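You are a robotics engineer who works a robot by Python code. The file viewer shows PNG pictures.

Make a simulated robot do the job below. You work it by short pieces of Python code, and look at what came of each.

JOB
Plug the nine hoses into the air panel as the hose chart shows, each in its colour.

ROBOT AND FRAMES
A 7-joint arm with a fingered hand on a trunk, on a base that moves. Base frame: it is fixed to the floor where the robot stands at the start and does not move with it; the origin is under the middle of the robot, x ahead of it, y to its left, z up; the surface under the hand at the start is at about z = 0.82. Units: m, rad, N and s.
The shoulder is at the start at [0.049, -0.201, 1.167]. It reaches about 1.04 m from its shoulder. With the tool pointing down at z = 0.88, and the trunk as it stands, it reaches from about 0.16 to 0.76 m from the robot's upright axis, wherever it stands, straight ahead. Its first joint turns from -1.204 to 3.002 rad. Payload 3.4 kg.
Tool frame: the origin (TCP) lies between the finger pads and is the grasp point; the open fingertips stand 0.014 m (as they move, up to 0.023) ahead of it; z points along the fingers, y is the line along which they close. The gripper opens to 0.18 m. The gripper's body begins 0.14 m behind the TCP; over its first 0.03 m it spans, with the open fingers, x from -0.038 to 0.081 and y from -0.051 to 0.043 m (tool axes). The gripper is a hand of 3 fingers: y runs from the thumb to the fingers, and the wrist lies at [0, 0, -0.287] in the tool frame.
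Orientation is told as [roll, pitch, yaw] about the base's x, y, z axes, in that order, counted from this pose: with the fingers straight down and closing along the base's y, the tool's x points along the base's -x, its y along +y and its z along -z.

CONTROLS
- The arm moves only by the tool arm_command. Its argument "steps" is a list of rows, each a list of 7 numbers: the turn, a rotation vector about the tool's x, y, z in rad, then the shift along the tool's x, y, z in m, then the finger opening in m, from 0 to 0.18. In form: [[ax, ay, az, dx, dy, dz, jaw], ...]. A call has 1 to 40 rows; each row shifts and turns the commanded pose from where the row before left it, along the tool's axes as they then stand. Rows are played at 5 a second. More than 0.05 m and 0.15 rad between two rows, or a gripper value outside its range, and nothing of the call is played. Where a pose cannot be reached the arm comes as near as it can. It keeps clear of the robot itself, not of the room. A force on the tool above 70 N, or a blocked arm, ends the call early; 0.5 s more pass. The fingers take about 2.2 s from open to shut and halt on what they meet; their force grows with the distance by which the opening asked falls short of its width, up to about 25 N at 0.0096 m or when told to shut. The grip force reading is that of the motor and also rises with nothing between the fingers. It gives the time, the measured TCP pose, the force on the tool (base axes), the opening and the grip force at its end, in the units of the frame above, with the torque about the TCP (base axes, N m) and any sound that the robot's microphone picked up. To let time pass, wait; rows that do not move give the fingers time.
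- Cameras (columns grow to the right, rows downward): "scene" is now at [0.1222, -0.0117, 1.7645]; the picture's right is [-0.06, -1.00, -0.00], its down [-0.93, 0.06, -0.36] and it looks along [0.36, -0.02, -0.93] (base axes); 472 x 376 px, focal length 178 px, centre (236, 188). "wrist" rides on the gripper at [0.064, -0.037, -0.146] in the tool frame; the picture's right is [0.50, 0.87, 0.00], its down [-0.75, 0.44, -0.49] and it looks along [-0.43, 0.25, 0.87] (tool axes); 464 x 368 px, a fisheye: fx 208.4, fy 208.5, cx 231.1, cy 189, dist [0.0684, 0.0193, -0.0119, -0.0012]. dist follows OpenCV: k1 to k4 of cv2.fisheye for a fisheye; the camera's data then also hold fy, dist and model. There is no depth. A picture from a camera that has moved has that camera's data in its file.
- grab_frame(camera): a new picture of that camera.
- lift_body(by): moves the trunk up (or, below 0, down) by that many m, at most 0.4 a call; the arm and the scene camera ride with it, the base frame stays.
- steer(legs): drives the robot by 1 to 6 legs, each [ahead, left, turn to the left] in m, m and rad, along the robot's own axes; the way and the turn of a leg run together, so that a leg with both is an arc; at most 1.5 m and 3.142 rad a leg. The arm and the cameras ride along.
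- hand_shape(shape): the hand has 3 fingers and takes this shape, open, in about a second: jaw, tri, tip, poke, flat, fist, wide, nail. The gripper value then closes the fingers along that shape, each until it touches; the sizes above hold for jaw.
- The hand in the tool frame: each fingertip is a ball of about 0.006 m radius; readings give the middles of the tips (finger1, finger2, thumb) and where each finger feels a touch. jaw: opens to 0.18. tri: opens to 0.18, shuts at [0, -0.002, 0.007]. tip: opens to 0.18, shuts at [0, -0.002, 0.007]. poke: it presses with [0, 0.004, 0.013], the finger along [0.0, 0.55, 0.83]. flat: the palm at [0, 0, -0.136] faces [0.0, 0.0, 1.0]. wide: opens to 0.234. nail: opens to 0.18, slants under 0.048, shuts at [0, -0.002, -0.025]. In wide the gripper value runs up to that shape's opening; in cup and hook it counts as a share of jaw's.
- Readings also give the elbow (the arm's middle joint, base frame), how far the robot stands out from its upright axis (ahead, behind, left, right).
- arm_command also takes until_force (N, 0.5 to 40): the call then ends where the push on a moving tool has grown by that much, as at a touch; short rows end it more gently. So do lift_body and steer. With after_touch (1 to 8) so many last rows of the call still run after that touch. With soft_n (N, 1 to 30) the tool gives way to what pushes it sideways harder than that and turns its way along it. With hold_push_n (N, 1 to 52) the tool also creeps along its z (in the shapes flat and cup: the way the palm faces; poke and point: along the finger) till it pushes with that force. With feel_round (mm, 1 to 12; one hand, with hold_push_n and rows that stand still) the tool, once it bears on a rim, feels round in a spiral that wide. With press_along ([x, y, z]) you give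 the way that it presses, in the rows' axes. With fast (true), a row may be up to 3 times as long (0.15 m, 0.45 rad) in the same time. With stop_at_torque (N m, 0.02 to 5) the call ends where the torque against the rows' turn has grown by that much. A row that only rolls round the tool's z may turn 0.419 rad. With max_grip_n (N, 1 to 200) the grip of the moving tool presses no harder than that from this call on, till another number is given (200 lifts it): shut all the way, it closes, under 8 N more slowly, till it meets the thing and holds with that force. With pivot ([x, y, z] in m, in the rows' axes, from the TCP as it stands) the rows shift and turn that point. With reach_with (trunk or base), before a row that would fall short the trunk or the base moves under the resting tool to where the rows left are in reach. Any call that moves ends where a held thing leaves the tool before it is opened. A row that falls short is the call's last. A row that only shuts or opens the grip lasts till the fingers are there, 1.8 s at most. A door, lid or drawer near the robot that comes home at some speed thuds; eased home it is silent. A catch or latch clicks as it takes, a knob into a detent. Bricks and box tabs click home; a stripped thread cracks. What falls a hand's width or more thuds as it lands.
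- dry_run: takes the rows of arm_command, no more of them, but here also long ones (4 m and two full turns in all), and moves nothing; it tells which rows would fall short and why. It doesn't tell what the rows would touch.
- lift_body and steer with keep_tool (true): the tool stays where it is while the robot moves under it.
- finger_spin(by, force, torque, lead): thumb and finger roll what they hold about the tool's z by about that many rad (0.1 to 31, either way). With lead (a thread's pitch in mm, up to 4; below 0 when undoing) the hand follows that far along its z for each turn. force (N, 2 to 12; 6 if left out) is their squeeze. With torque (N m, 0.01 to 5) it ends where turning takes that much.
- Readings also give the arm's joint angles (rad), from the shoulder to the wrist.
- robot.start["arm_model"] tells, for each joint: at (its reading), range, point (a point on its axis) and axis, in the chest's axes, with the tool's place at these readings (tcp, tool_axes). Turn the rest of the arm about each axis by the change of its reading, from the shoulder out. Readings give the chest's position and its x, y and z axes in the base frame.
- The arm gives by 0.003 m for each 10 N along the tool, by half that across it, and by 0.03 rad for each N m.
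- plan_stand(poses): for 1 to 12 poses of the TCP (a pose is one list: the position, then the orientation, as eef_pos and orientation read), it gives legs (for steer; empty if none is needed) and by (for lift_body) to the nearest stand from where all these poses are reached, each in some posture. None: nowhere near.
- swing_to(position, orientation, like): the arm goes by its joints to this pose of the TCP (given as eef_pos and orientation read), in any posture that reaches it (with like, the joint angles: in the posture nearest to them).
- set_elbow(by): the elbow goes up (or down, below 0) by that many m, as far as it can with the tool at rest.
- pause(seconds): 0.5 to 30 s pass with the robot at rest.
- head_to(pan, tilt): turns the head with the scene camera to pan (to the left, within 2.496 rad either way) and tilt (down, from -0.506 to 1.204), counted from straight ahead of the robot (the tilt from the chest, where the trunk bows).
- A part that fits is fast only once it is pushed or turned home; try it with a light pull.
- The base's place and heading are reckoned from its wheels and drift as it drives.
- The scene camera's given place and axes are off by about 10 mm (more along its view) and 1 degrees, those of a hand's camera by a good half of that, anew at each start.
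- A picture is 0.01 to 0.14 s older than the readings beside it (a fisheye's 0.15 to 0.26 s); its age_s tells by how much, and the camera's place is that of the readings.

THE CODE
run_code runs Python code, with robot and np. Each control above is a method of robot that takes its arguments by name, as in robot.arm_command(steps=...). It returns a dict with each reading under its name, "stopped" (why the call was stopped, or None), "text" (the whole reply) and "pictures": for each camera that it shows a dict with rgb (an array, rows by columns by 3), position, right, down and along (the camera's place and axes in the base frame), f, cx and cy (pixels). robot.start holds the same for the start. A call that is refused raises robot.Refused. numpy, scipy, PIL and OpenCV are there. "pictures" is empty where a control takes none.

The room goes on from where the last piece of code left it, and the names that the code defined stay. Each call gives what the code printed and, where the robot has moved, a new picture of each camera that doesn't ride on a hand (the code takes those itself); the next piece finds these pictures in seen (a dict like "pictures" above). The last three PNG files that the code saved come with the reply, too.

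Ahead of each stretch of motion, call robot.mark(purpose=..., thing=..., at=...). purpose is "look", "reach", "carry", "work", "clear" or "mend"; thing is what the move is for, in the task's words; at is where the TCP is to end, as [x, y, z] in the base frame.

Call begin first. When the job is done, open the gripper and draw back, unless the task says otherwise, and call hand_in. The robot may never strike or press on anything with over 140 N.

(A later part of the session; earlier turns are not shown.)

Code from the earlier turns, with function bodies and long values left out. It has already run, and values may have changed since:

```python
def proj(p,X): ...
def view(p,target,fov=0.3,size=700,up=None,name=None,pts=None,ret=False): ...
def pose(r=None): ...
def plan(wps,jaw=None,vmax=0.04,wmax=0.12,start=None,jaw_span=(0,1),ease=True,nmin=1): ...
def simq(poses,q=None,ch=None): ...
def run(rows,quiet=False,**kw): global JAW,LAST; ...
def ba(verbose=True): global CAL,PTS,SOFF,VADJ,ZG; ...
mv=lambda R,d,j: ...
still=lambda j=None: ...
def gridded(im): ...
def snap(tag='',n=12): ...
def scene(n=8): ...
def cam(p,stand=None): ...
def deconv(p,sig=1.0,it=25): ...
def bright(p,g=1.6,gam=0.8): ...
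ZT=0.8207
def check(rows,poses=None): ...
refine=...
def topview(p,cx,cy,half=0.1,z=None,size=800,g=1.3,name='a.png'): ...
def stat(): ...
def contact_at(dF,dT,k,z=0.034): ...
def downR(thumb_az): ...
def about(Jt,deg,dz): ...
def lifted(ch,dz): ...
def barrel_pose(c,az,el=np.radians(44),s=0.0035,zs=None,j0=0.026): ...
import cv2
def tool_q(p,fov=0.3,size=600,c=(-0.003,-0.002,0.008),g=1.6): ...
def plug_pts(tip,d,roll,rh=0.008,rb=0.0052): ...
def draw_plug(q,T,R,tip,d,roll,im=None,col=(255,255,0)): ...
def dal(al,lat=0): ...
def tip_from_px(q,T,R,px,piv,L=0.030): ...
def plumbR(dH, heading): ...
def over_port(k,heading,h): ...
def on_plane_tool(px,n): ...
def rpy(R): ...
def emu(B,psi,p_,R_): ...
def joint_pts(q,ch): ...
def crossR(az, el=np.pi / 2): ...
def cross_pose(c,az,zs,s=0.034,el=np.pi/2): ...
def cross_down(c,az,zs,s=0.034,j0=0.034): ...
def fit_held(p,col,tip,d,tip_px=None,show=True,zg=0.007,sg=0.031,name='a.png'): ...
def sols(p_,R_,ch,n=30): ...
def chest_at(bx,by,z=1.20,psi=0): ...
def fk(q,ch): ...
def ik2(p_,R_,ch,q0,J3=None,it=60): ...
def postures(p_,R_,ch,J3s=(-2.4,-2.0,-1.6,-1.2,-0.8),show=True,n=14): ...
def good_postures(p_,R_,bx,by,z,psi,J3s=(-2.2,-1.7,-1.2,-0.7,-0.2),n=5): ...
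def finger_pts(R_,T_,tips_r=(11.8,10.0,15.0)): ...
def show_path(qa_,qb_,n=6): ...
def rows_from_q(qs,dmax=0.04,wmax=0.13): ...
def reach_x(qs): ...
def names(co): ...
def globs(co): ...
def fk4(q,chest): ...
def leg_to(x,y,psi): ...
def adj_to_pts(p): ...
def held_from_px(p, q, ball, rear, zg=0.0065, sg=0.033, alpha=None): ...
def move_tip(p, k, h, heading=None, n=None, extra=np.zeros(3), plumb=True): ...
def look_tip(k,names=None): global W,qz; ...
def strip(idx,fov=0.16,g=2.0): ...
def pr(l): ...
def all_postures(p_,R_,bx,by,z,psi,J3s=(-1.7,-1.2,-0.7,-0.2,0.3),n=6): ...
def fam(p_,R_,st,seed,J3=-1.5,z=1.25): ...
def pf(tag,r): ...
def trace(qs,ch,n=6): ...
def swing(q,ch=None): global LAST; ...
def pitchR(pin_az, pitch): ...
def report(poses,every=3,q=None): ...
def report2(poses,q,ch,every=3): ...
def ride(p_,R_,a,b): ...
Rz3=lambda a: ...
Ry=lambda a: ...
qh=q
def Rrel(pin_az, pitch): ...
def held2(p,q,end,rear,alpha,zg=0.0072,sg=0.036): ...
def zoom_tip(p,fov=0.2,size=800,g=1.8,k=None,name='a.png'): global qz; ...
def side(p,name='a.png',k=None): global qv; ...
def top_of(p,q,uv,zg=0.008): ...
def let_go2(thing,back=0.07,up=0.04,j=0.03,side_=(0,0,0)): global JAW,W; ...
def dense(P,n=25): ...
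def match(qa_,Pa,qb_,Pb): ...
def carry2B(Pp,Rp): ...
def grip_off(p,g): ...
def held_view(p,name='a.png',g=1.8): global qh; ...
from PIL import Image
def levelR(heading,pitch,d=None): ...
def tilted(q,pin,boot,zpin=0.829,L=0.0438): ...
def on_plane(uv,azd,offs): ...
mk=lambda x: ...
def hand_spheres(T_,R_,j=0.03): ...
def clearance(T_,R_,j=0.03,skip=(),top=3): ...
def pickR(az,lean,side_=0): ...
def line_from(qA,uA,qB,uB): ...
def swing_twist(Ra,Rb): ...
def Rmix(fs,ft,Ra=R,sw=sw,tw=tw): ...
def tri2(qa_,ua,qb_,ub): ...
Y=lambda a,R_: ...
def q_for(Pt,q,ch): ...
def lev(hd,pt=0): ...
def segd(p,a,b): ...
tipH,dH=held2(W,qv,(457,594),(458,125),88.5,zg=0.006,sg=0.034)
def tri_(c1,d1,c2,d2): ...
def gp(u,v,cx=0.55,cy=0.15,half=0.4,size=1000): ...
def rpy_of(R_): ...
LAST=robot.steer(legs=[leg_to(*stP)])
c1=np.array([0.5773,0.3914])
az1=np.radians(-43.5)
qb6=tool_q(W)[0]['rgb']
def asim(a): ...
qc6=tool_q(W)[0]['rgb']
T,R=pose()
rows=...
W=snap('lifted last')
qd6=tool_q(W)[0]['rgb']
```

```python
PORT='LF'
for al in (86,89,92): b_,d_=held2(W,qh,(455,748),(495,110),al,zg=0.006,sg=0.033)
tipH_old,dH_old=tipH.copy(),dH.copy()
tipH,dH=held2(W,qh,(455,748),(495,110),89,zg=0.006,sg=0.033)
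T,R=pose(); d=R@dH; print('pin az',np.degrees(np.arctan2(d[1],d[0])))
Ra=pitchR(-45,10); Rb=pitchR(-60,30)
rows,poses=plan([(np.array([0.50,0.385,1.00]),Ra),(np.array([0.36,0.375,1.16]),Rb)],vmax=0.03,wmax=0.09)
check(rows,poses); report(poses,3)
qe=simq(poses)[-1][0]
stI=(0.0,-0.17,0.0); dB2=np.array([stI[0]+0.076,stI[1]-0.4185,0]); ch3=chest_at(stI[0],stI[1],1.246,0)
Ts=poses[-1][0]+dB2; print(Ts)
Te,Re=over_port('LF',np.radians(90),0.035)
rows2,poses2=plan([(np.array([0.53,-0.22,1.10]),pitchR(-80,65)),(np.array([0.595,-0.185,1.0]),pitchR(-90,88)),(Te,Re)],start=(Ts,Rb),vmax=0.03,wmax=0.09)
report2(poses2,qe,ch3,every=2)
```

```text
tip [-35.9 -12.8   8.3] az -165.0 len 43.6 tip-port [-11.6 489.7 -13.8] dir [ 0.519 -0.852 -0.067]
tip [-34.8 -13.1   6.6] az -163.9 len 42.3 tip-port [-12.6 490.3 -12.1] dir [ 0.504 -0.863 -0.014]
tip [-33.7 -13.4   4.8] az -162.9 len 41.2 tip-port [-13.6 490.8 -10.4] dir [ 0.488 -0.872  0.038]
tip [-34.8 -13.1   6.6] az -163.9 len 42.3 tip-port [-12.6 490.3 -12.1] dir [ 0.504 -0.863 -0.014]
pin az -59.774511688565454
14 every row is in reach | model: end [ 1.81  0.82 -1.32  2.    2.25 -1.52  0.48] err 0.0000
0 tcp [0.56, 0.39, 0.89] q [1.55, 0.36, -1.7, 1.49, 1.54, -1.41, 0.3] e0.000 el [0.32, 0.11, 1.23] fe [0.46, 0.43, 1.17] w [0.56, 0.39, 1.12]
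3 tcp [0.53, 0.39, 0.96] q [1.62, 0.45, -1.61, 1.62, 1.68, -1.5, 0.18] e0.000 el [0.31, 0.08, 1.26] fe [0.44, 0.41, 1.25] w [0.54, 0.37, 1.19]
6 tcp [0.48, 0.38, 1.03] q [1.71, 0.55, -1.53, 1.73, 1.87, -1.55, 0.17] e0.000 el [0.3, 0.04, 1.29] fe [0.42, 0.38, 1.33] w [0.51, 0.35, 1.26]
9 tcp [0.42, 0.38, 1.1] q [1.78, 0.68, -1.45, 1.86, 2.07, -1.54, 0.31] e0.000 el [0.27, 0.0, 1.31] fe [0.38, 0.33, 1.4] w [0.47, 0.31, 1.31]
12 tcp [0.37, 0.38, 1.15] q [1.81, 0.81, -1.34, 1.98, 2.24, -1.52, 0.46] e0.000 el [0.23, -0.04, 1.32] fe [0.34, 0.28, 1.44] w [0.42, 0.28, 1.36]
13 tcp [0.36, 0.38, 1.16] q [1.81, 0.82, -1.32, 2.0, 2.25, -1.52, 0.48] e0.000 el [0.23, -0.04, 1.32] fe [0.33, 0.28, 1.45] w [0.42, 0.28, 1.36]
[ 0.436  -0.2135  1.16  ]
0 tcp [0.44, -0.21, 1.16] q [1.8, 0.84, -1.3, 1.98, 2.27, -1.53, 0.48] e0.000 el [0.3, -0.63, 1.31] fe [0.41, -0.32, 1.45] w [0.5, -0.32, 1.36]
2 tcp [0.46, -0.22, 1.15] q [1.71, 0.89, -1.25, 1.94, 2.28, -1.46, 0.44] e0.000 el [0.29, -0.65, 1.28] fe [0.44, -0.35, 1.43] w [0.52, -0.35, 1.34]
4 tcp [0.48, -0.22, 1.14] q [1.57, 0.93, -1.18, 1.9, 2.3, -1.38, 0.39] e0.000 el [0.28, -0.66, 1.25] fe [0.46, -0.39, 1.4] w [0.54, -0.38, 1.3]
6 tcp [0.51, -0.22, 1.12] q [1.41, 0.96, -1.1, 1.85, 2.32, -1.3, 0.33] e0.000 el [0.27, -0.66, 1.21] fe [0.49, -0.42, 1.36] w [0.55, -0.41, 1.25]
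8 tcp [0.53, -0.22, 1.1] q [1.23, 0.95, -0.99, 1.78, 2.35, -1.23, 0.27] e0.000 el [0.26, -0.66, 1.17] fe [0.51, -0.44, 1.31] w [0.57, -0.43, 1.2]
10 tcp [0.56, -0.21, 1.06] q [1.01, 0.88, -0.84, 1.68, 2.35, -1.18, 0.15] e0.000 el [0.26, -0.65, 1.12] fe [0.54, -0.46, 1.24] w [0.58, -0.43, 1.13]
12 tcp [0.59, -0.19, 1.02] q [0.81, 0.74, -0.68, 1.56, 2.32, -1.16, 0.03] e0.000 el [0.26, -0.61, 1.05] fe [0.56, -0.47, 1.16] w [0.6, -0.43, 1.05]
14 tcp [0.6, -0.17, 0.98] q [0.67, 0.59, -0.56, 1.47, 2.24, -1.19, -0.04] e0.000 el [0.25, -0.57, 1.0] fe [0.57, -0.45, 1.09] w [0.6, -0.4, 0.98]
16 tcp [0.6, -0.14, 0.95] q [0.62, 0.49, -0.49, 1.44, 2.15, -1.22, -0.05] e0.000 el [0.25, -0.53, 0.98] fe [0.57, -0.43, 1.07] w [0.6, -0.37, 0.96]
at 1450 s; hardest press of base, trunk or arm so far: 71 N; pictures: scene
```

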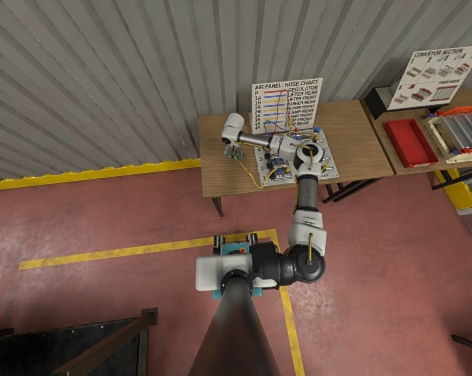

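```python
Ra=pitchR(-61,10); Rb=pitchR(-66,30)
rows,poses=plan([(np.array([0.50,0.385,1.00]),Ra),(np.array([0.365,0.37,1.16]),Rb)],vmax=0.028,wmax=0.09)
if check(rows,poses):
    run(rows,quiet=True); stat(); print(LAST['joint angles'],LAST['elbow'])
    W=snap('up last'); qd6=tool_q(W)[0]['rgb']
    Image.fromarray(cv2.resize(np.asarray(bright(cam(W),1.4)['rgb']).astype(np.uint8),None,fx=3,fy=3,interpolation=cv2.INTER_CUBIC)).save('a.png')
    Image.fromarray(np.hstack([gridded(np.ascontiguousarray(qc6.copy())),gridded(np.ascontiguousarray(qd6.copy()))])).save('b.png')
```

```text
15 every row is in reach | model: end [ 1.79  0.86 -1.3   2.03  2.22 -1.5   0.58] err 0.0000
None w 0.0197 6.2 F [0.1, -0.3, -1.0] [[0.0091, 0.008, 0.0062], [-0.0075, 0.0059, 0.0058], [0.0001, -0.0146, 0.0066]] touch [[0.006, 0.0062, 0.0059], [-0.0073, 0.0028, 0.0049], [-0.0011, -0.0101, 0.0061]] pinch [0.366  0.3713 1.1527] None
[1.74, 0.838, -1.26, 2.042, 2.182, -1.504, 0.609] [0.2276, -0.0482, 1.3127]
at 1453 s; hardest press of base, trunk or arm so far: 71 N; pictures: scene, a.png, b.png
```

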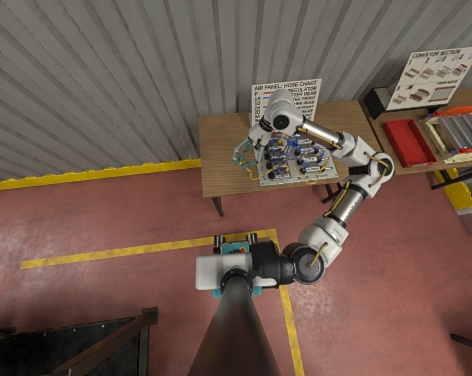

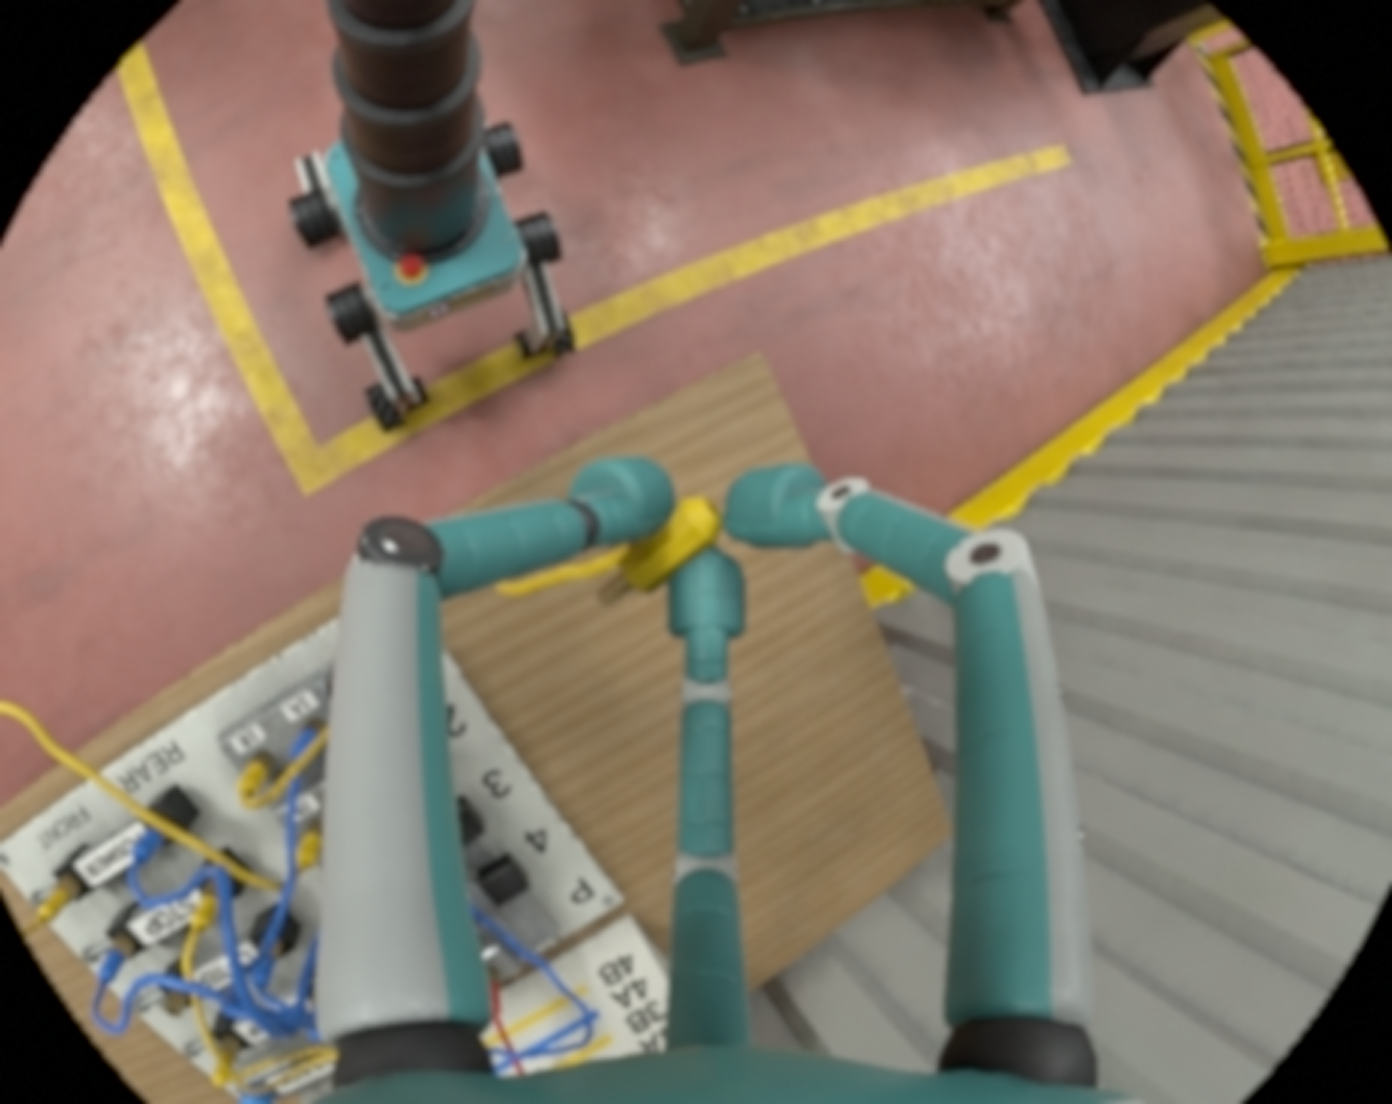

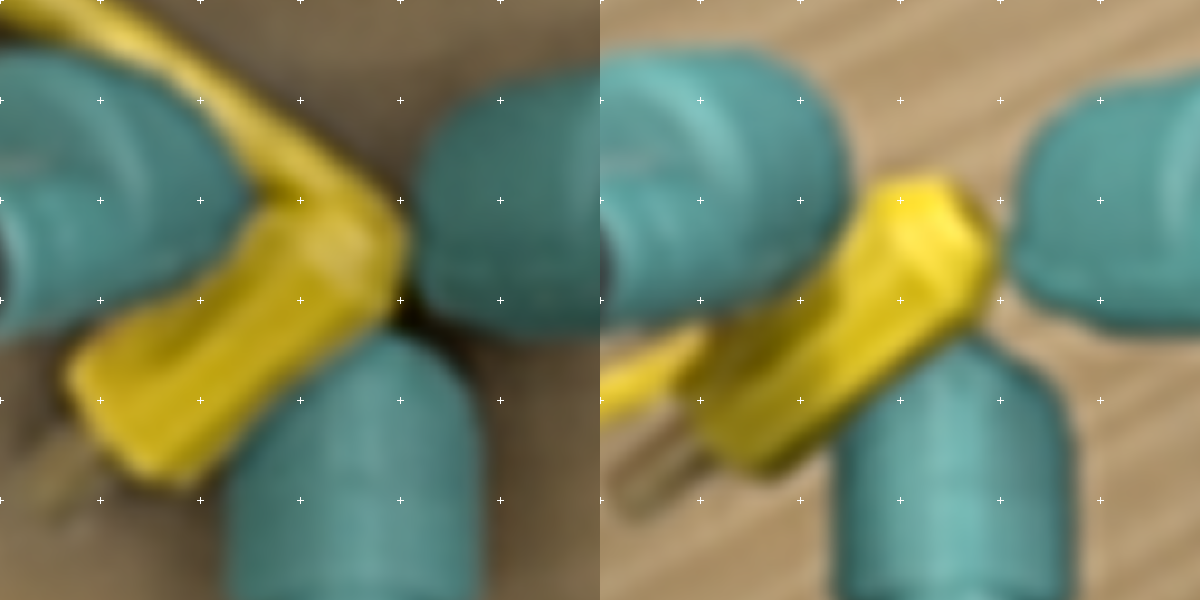

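```python
LAST=robot.steer(legs=[leg_to(*stI)],until_force=3); print(LAST['stopped'],LAST['robot x, y, heading'],LAST['eef_pos'],LAST['elbow']); stat()
CUR=18; SOFF[CUR]=np.zeros(3)
W=snap('ride last'); qe6=tool_q(W)[0]['rgb']
Image.fromarray(cv2.resize(np.asarray(bright(cam(W),1.4)['rgb']).astype(np.uint8),None,fx=3,fy=3,interpolation=cv2.INTER_CUBIC)).save('a.png')
Image.fromarray(np.hstack([gridded(np.ascontiguousarray(qd6.copy())),gridded(np.ascontiguousarray(qe6.copy()))])).save('b.png')
S2=scene(12); Image.fromarray(view(bright(deconv(cam(S2),0.7,10),1.3),[0.52,-0.03,0.95],fov=0.75,size=1100,up=[1,0,0])).save('c.png')
```

```text
None [-0.0026, -0.1607, -0.004] [0.4406, -0.2098, 1.1591] [0.3017, -0.6281, 1.3117]
None w 0.0196 6.8 F [0.5, 0.5, -1.3] [[0.0085, 0.0084, 0.0052], [-0.0075, 0.0059, 0.0058], [-0.0001, -0.0148, 0.0058]] touch [[0.0048, 0.0071, 0.0063], [-0.0065, 0.0029, 0.005], [-0.0006, -0.0107, 0.0059]] pinch [ 0.4396 -0.2088  1.1526] None
at 1465 s; hardest press of base, trunk or arm so far: 71 N; pictures: scene, a.png, b.png, c.png
```

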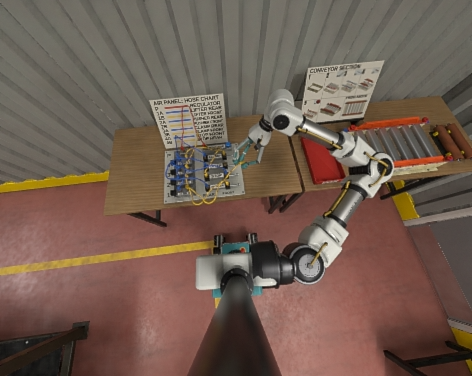

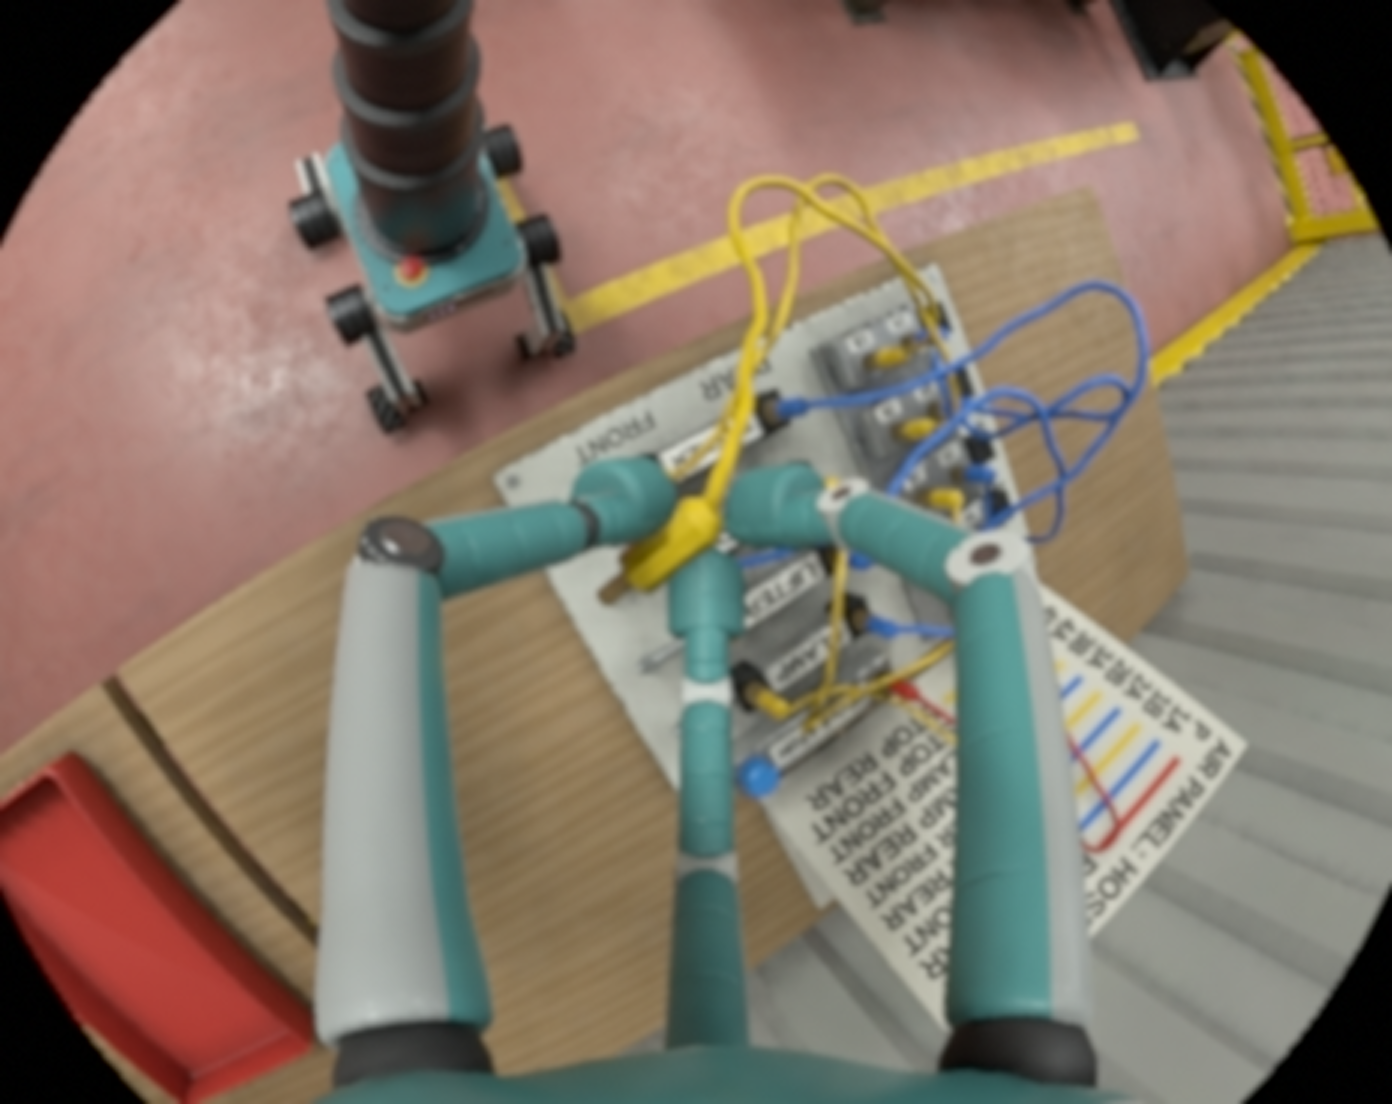

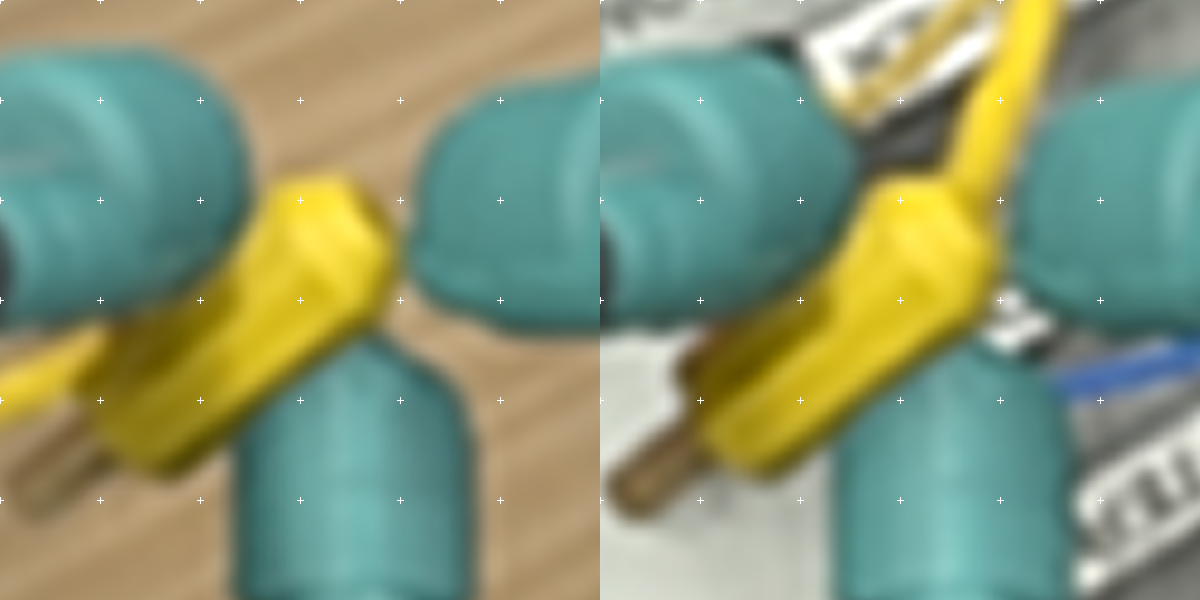

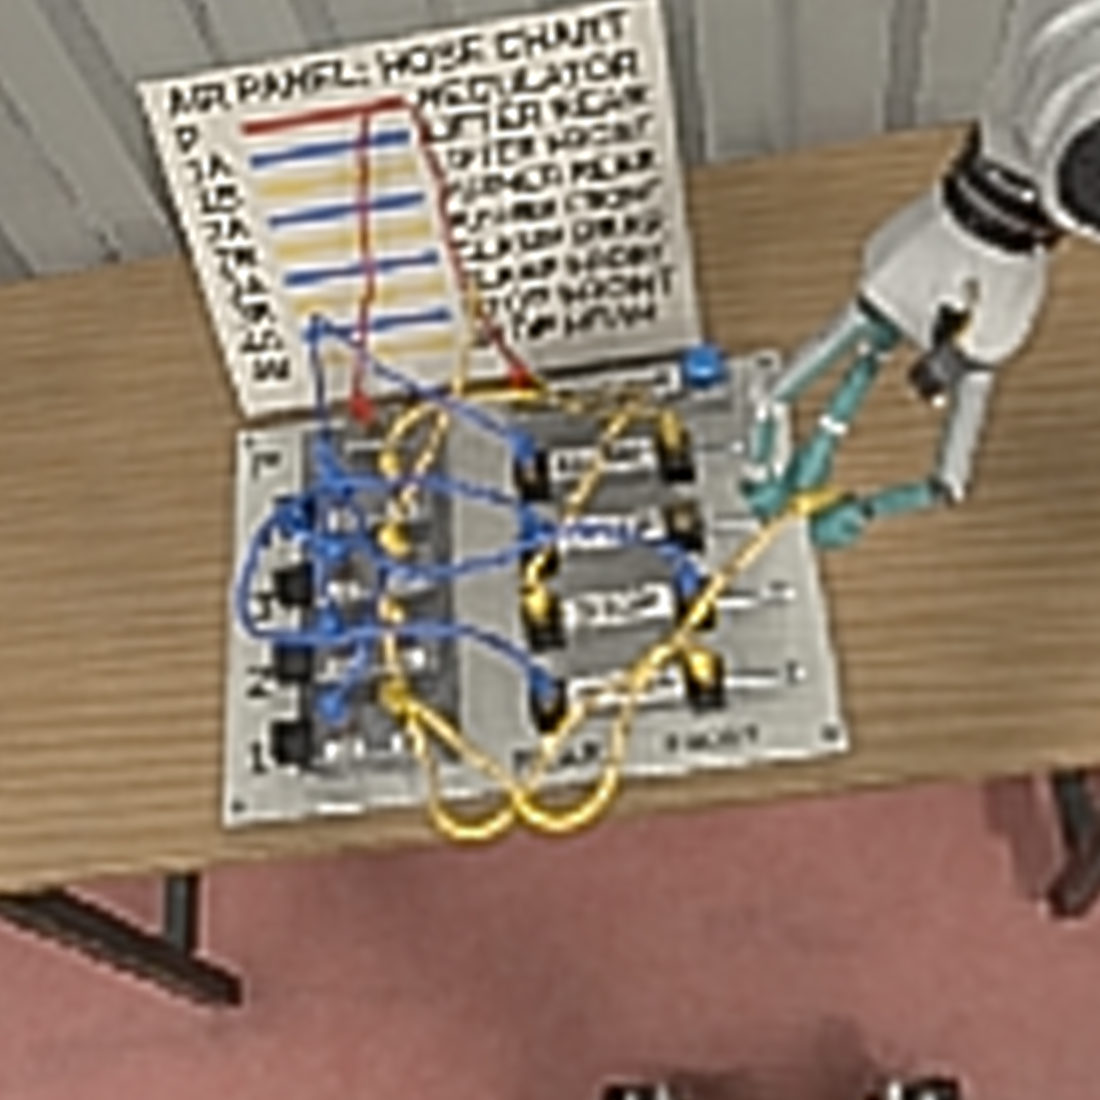

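```python
held_view(W,name='a.png')
topview(S2,0.59,-0.10,half=0.12,z=0.882,size=900,name='b.png')
print({k:np.array(PTS[k]).round(4) for k in ('LF','SF','CF','PF','LR')})
```

```text
model tip px [500. 787.] top px [500. 137.]
{'LF': array([ 0.5955, -0.1353,  0.8822]), 'SF': array([ 0.528 , -0.1397,  0.8822]), 'CF': array([ 0.6632, -0.1306,  0.8822]), 'PF': array([ 0.4602, -0.1448,  0.8822]), 'LR': array([ 0.5871, -0.0161,  0.8822])}
at 1465 s; hardest press of base, trunk or arm so far: 71 N; pictures: a.png, b.png
```

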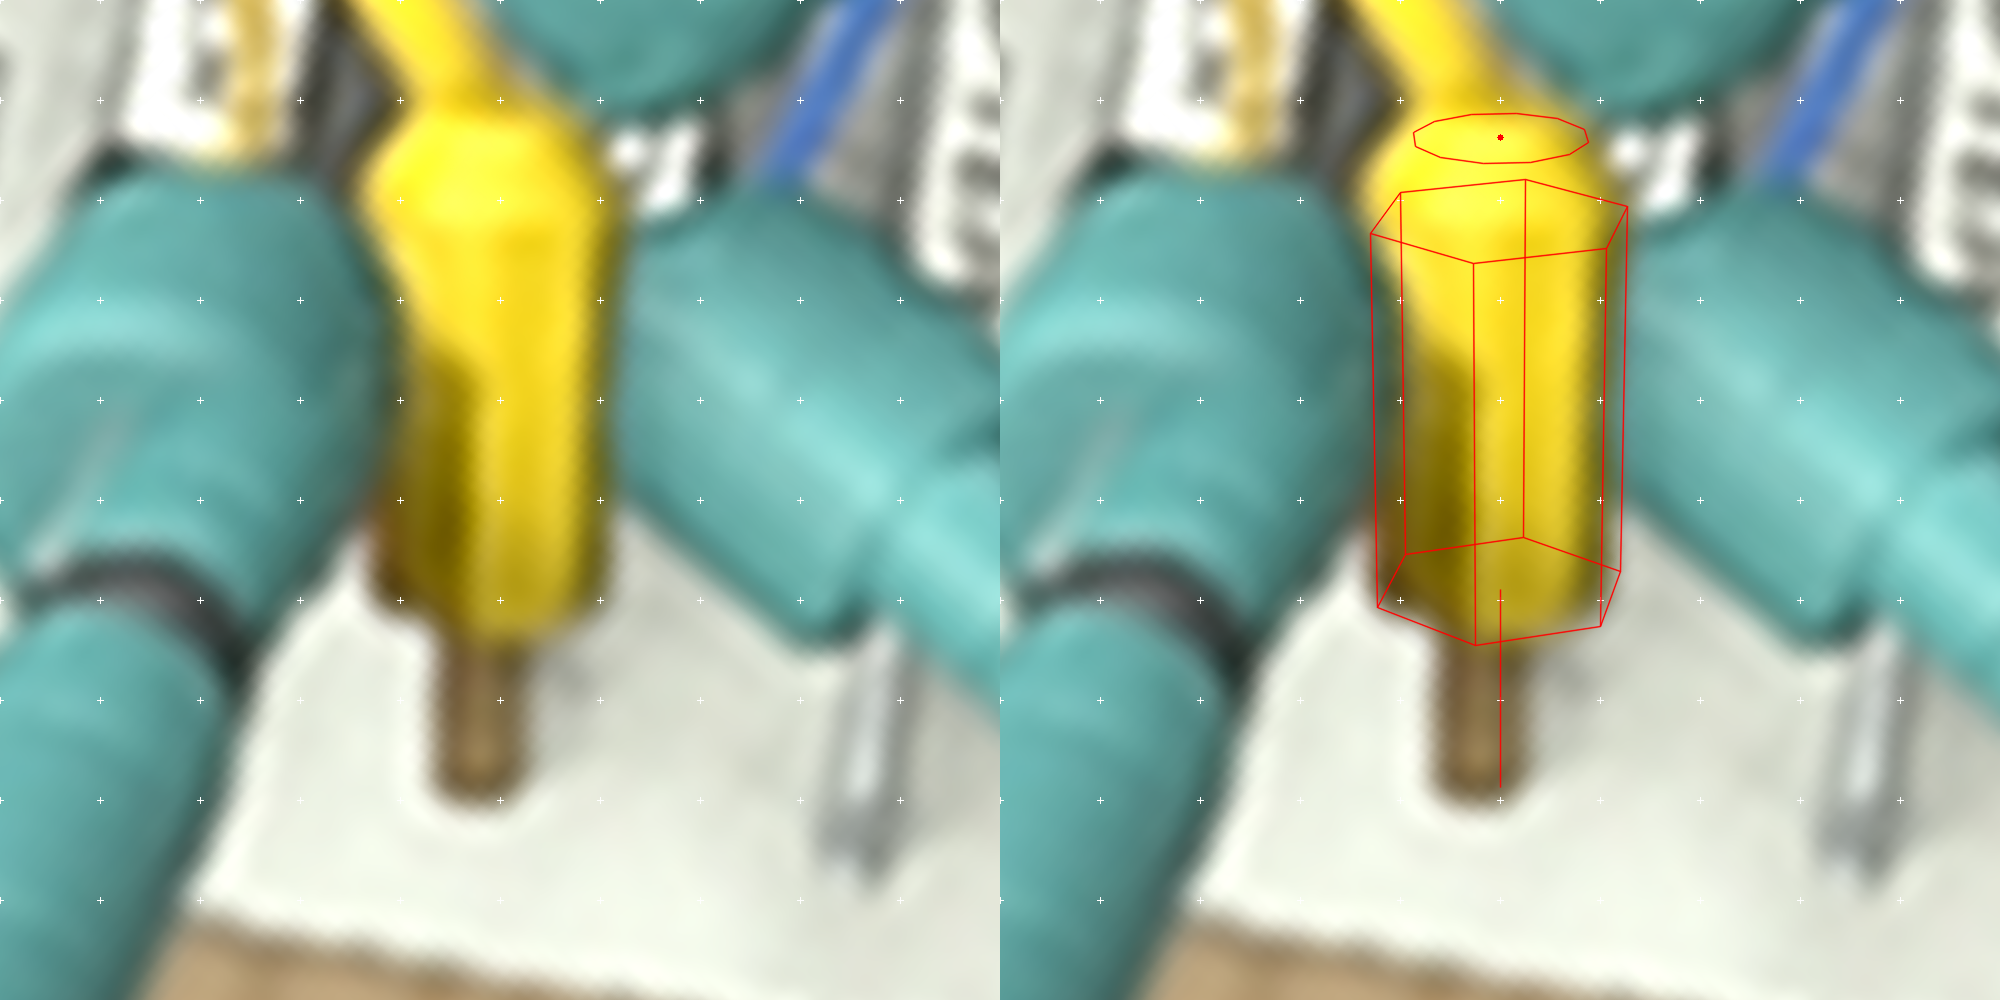

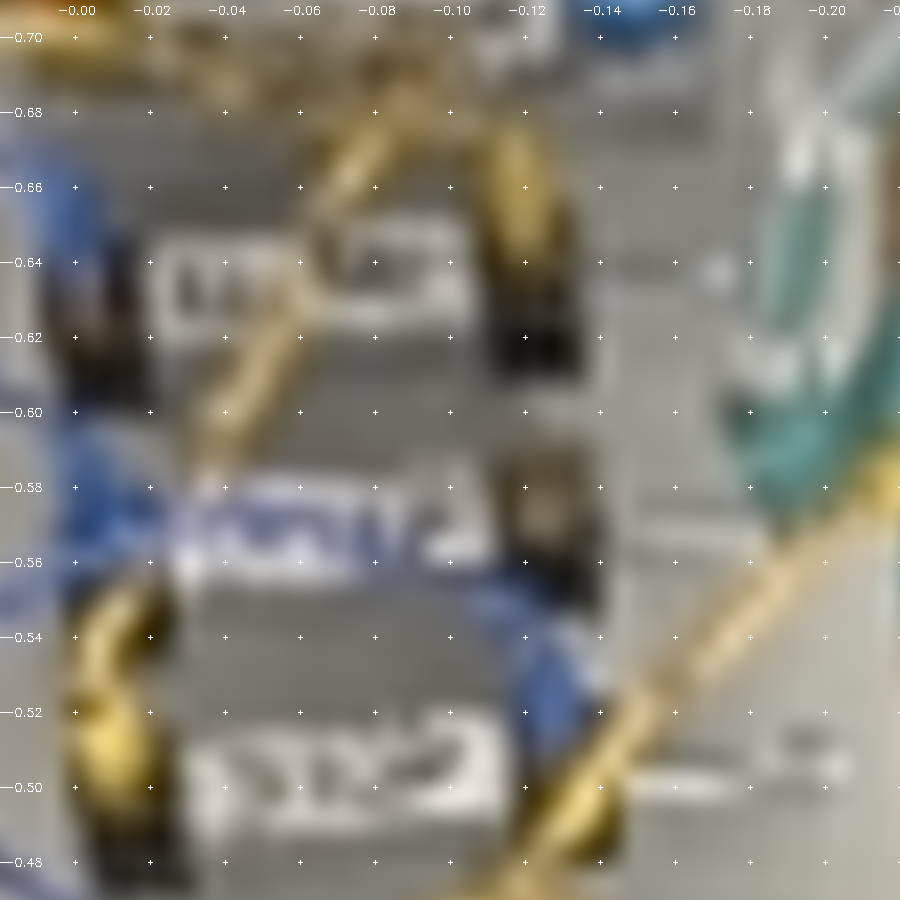

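```python
for al in (84,87,90): held2(W,qh,(479,788),(492,125),al,zg=0.006,sg=0.033)
tipH,dH=held2(W,qh,(479,788),(492,125),86,zg=0.006,sg=0.033)
qv_=view(bright(deconv(cam(W),1.0,10),1.4),np.array(PTS['CF'])+[0,0,0.0],fov=0.4,size=800,up=[1,0,0],ret=True,pts=[(np.array(PTS['CF']),0.007),(np.array(PTS['CF'])+[0,0,0.029],0.004),(np.array(PTS['CR']),0.007),(np.array(PTS['CR'])+[0,0,0.029],0.004)])
Image.fromarray(qv_['rgb']).save('a.png'); print([(proj(qv_,np.array(PTS['CF'])+np.eye(3)[i]*0.001)-proj(qv_,PTS['CF'])).round(1) for i in range(3)])
o_=np.array([-0.008,0.008,0])
Te,Re=over_port('LF',np.radians(90),0.04); Te=Te+o_+[0,-0.025,0]
rows,poses=plan([(np.array([0.525,-0.215,1.10]),pitchR(-80,65)),(Te+[0,-0.025,0.04],pitchR(-90,87)),(Te,Re)],vmax=0.026,wmax=0.09)
check(rows,poses); report(poses,3)
print([round(float(np.linalg.norm(p_-np.array(PTS['1B'])-[0,0,0.029])),3) for p_,_ in poses])
```

```text
tip [-36.  -14.    9.4] az -164.5 len 45.8 tip-port [-145.7 -102.9  250.9] dir [ 0.343 -0.744 -0.573]
tip [-34.9 -14.3   7.7] az -163.4 len 44.4 tip-port [-146.3 -103.1  252.9] dir [ 0.338 -0.778 -0.529]
tip [-33.8 -14.5   6. ] az -162.4 len 43.2 tip-port [-146.8 -103.4  254.9] dir [ 0.332 -0.809 -0.484]
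tip [-35.3 -14.2   8.3] az -163.8 len 44.8 tip-port [-146.1 -103.1  252.3] dir [ 0.34  -0.767 -0.544]
[array([ 0. , -3.2]), array([-3.6,  0.5]), array([-1.1, -1.8])]
16 every row is in reach | model: end [ 0.64  0.55 -0.53  1.45  2.16 -1.22 -0.05] err 0.0000
0 tcp [0.44, -0.21, 1.16] q [1.72, 0.85, -1.25, 2.02, 2.19, -1.5, 0.58] e0.000 el [0.3, -0.63, 1.31] fe [0.4, -0.32, 1.44] w [0.49, -0.32, 1.36]
3 tcp [0.48, -0.21, 1.14] q [1.56, 0.92, -1.19, 1.94, 2.22, -1.38, 0.47] e0.000 el [0.28, -0.65, 1.26] fe [0.44, -0.37, 1.41] w [0.52, -0.37, 1.31]
6 tcp [0.51, -0.21, 1.11] q [1.32, 0.95, -1.07, 1.84, 2.27, -1.26, 0.34] e0.000 el [0.27, -0.66, 1.21] fe [0.49, -0.42, 1.34] w [0.55, -0.41, 1.24]
9 tcp [0.56, -0.21, 1.07] q [1.04, 0.88, -0.89, 1.69, 2.3, -1.18, 0.17] e0.000 el [0.26, -0.64, 1.14] fe [0.53, -0.45, 1.26] w [0.58, -0.42, 1.15]
12 tcp [0.59, -0.18, 1.0] q [0.77, 0.71, -0.67, 1.53, 2.27, -1.15, 0.01] e0.000 el [0.25, -0.6, 1.05] fe [0.56, -0.46, 1.15] w [0.59, -0.41, 1.04]
15 tcp [0.59, -0.16, 0.96] q [0.64, 0.55, -0.53, 1.45, 2.16, -1.22, -0.05] e0.000 el [0.24, -0.55, 1.0] fe [0.57, -0.44, 1.09] w [0.59, -0.39, 0.98]
[0.385, 0.384, 0.382, 0.379, 0.375, 0.371, 0.367, 0.363, 0.357, 0.35, 0.341, 0.332, 0.32, 0.305, 0.293, 0.287]
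at 1465 s; hardest press of base, trunk or arm so far: 71 N; pictures: scene, a.png
```

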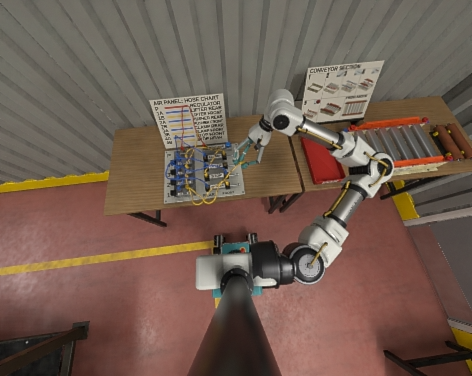

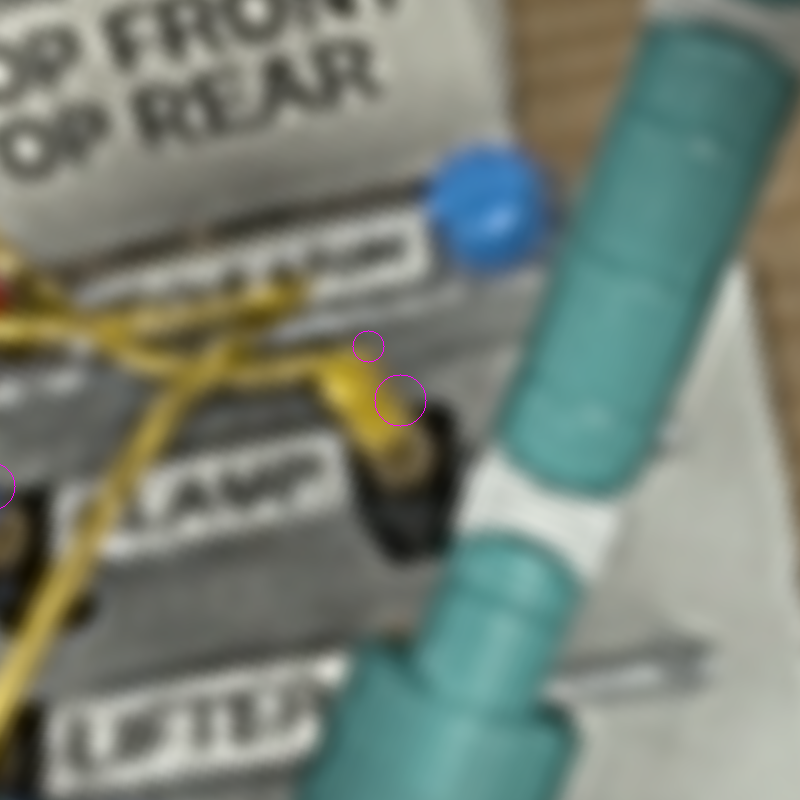

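```python
for k in PTS: PTS[k]=np.array(PTS[k])+[-0.011,0.007,0]
Te,Re=over_port('LF',np.radians(90),0.035); Te=Te+[0,-0.02,0]
rows,poses=plan([(np.array([0.525,-0.215,1.10]),pitchR(-80,65)),(Te+[0,-0.025,0.04],pitchR(-90,87)),(Te,Re)],vmax=0.026,wmax=0.09)
if check(rows,poses):
    robot.mark(purpose='carry',thing='yellow plug to LIFTER FRONT',at=[float(v) for v in over_port('LF',np.radians(90),0.005)[0]])
    run(rows+[still()]*2,quiet=True); stat(); print(LAST['joint angles'],LAST['elbow'])
    W=snap('standoff LF'); refine(W,['LF'],search=0.012)
    Image.fromarray(cv2.resize(np.asarray(bright(cam(W),1.4)['rgb']).astype(np.uint8),None,fx=3,fy=3,interpolation=cv2.INTER_CUBIC)).save('a.png')
    side(W,name='b.png'); held_view(W,name='c.png')
```

```text
16 every row is in reach | model: end [ 0.63  0.55 -0.53  1.45  2.15 -1.21 -0.06] err 0.0000
None w 0.0196 7.2 F [0.45, 0.23, -0.28] [[0.0092, 0.0085, 0.0062], [-0.0075, 0.0059, 0.0058], [-0.0001, -0.0148, 0.0058]] touch [[0.0052, 0.0072, 0.0062], [-0.0072, 0.0027, 0.005], [-0.001, -0.0105, 0.0055]] pinch [ 0.5878 -0.1474  0.954 ] None
[0.838, 0.703, -0.934, 1.431, 2.498, -1.026, -0.244] [0.2628, -0.5932, 1.0674]
ports ['LF'] adj [-4.4  0.3 -0.   0.2  0.6  0.9] rms px 0.08
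hole px [450. 605.] per mm [[8.7, -1.7], [-2.9, -5.2], [0.0, -7.4]]
model tip px [500. 778.] top px [500. 145.]
at 1469 s; hardest press of base, trunk or arm so far: 71 N; pictures: scene, a.png, b.png, c.png
```

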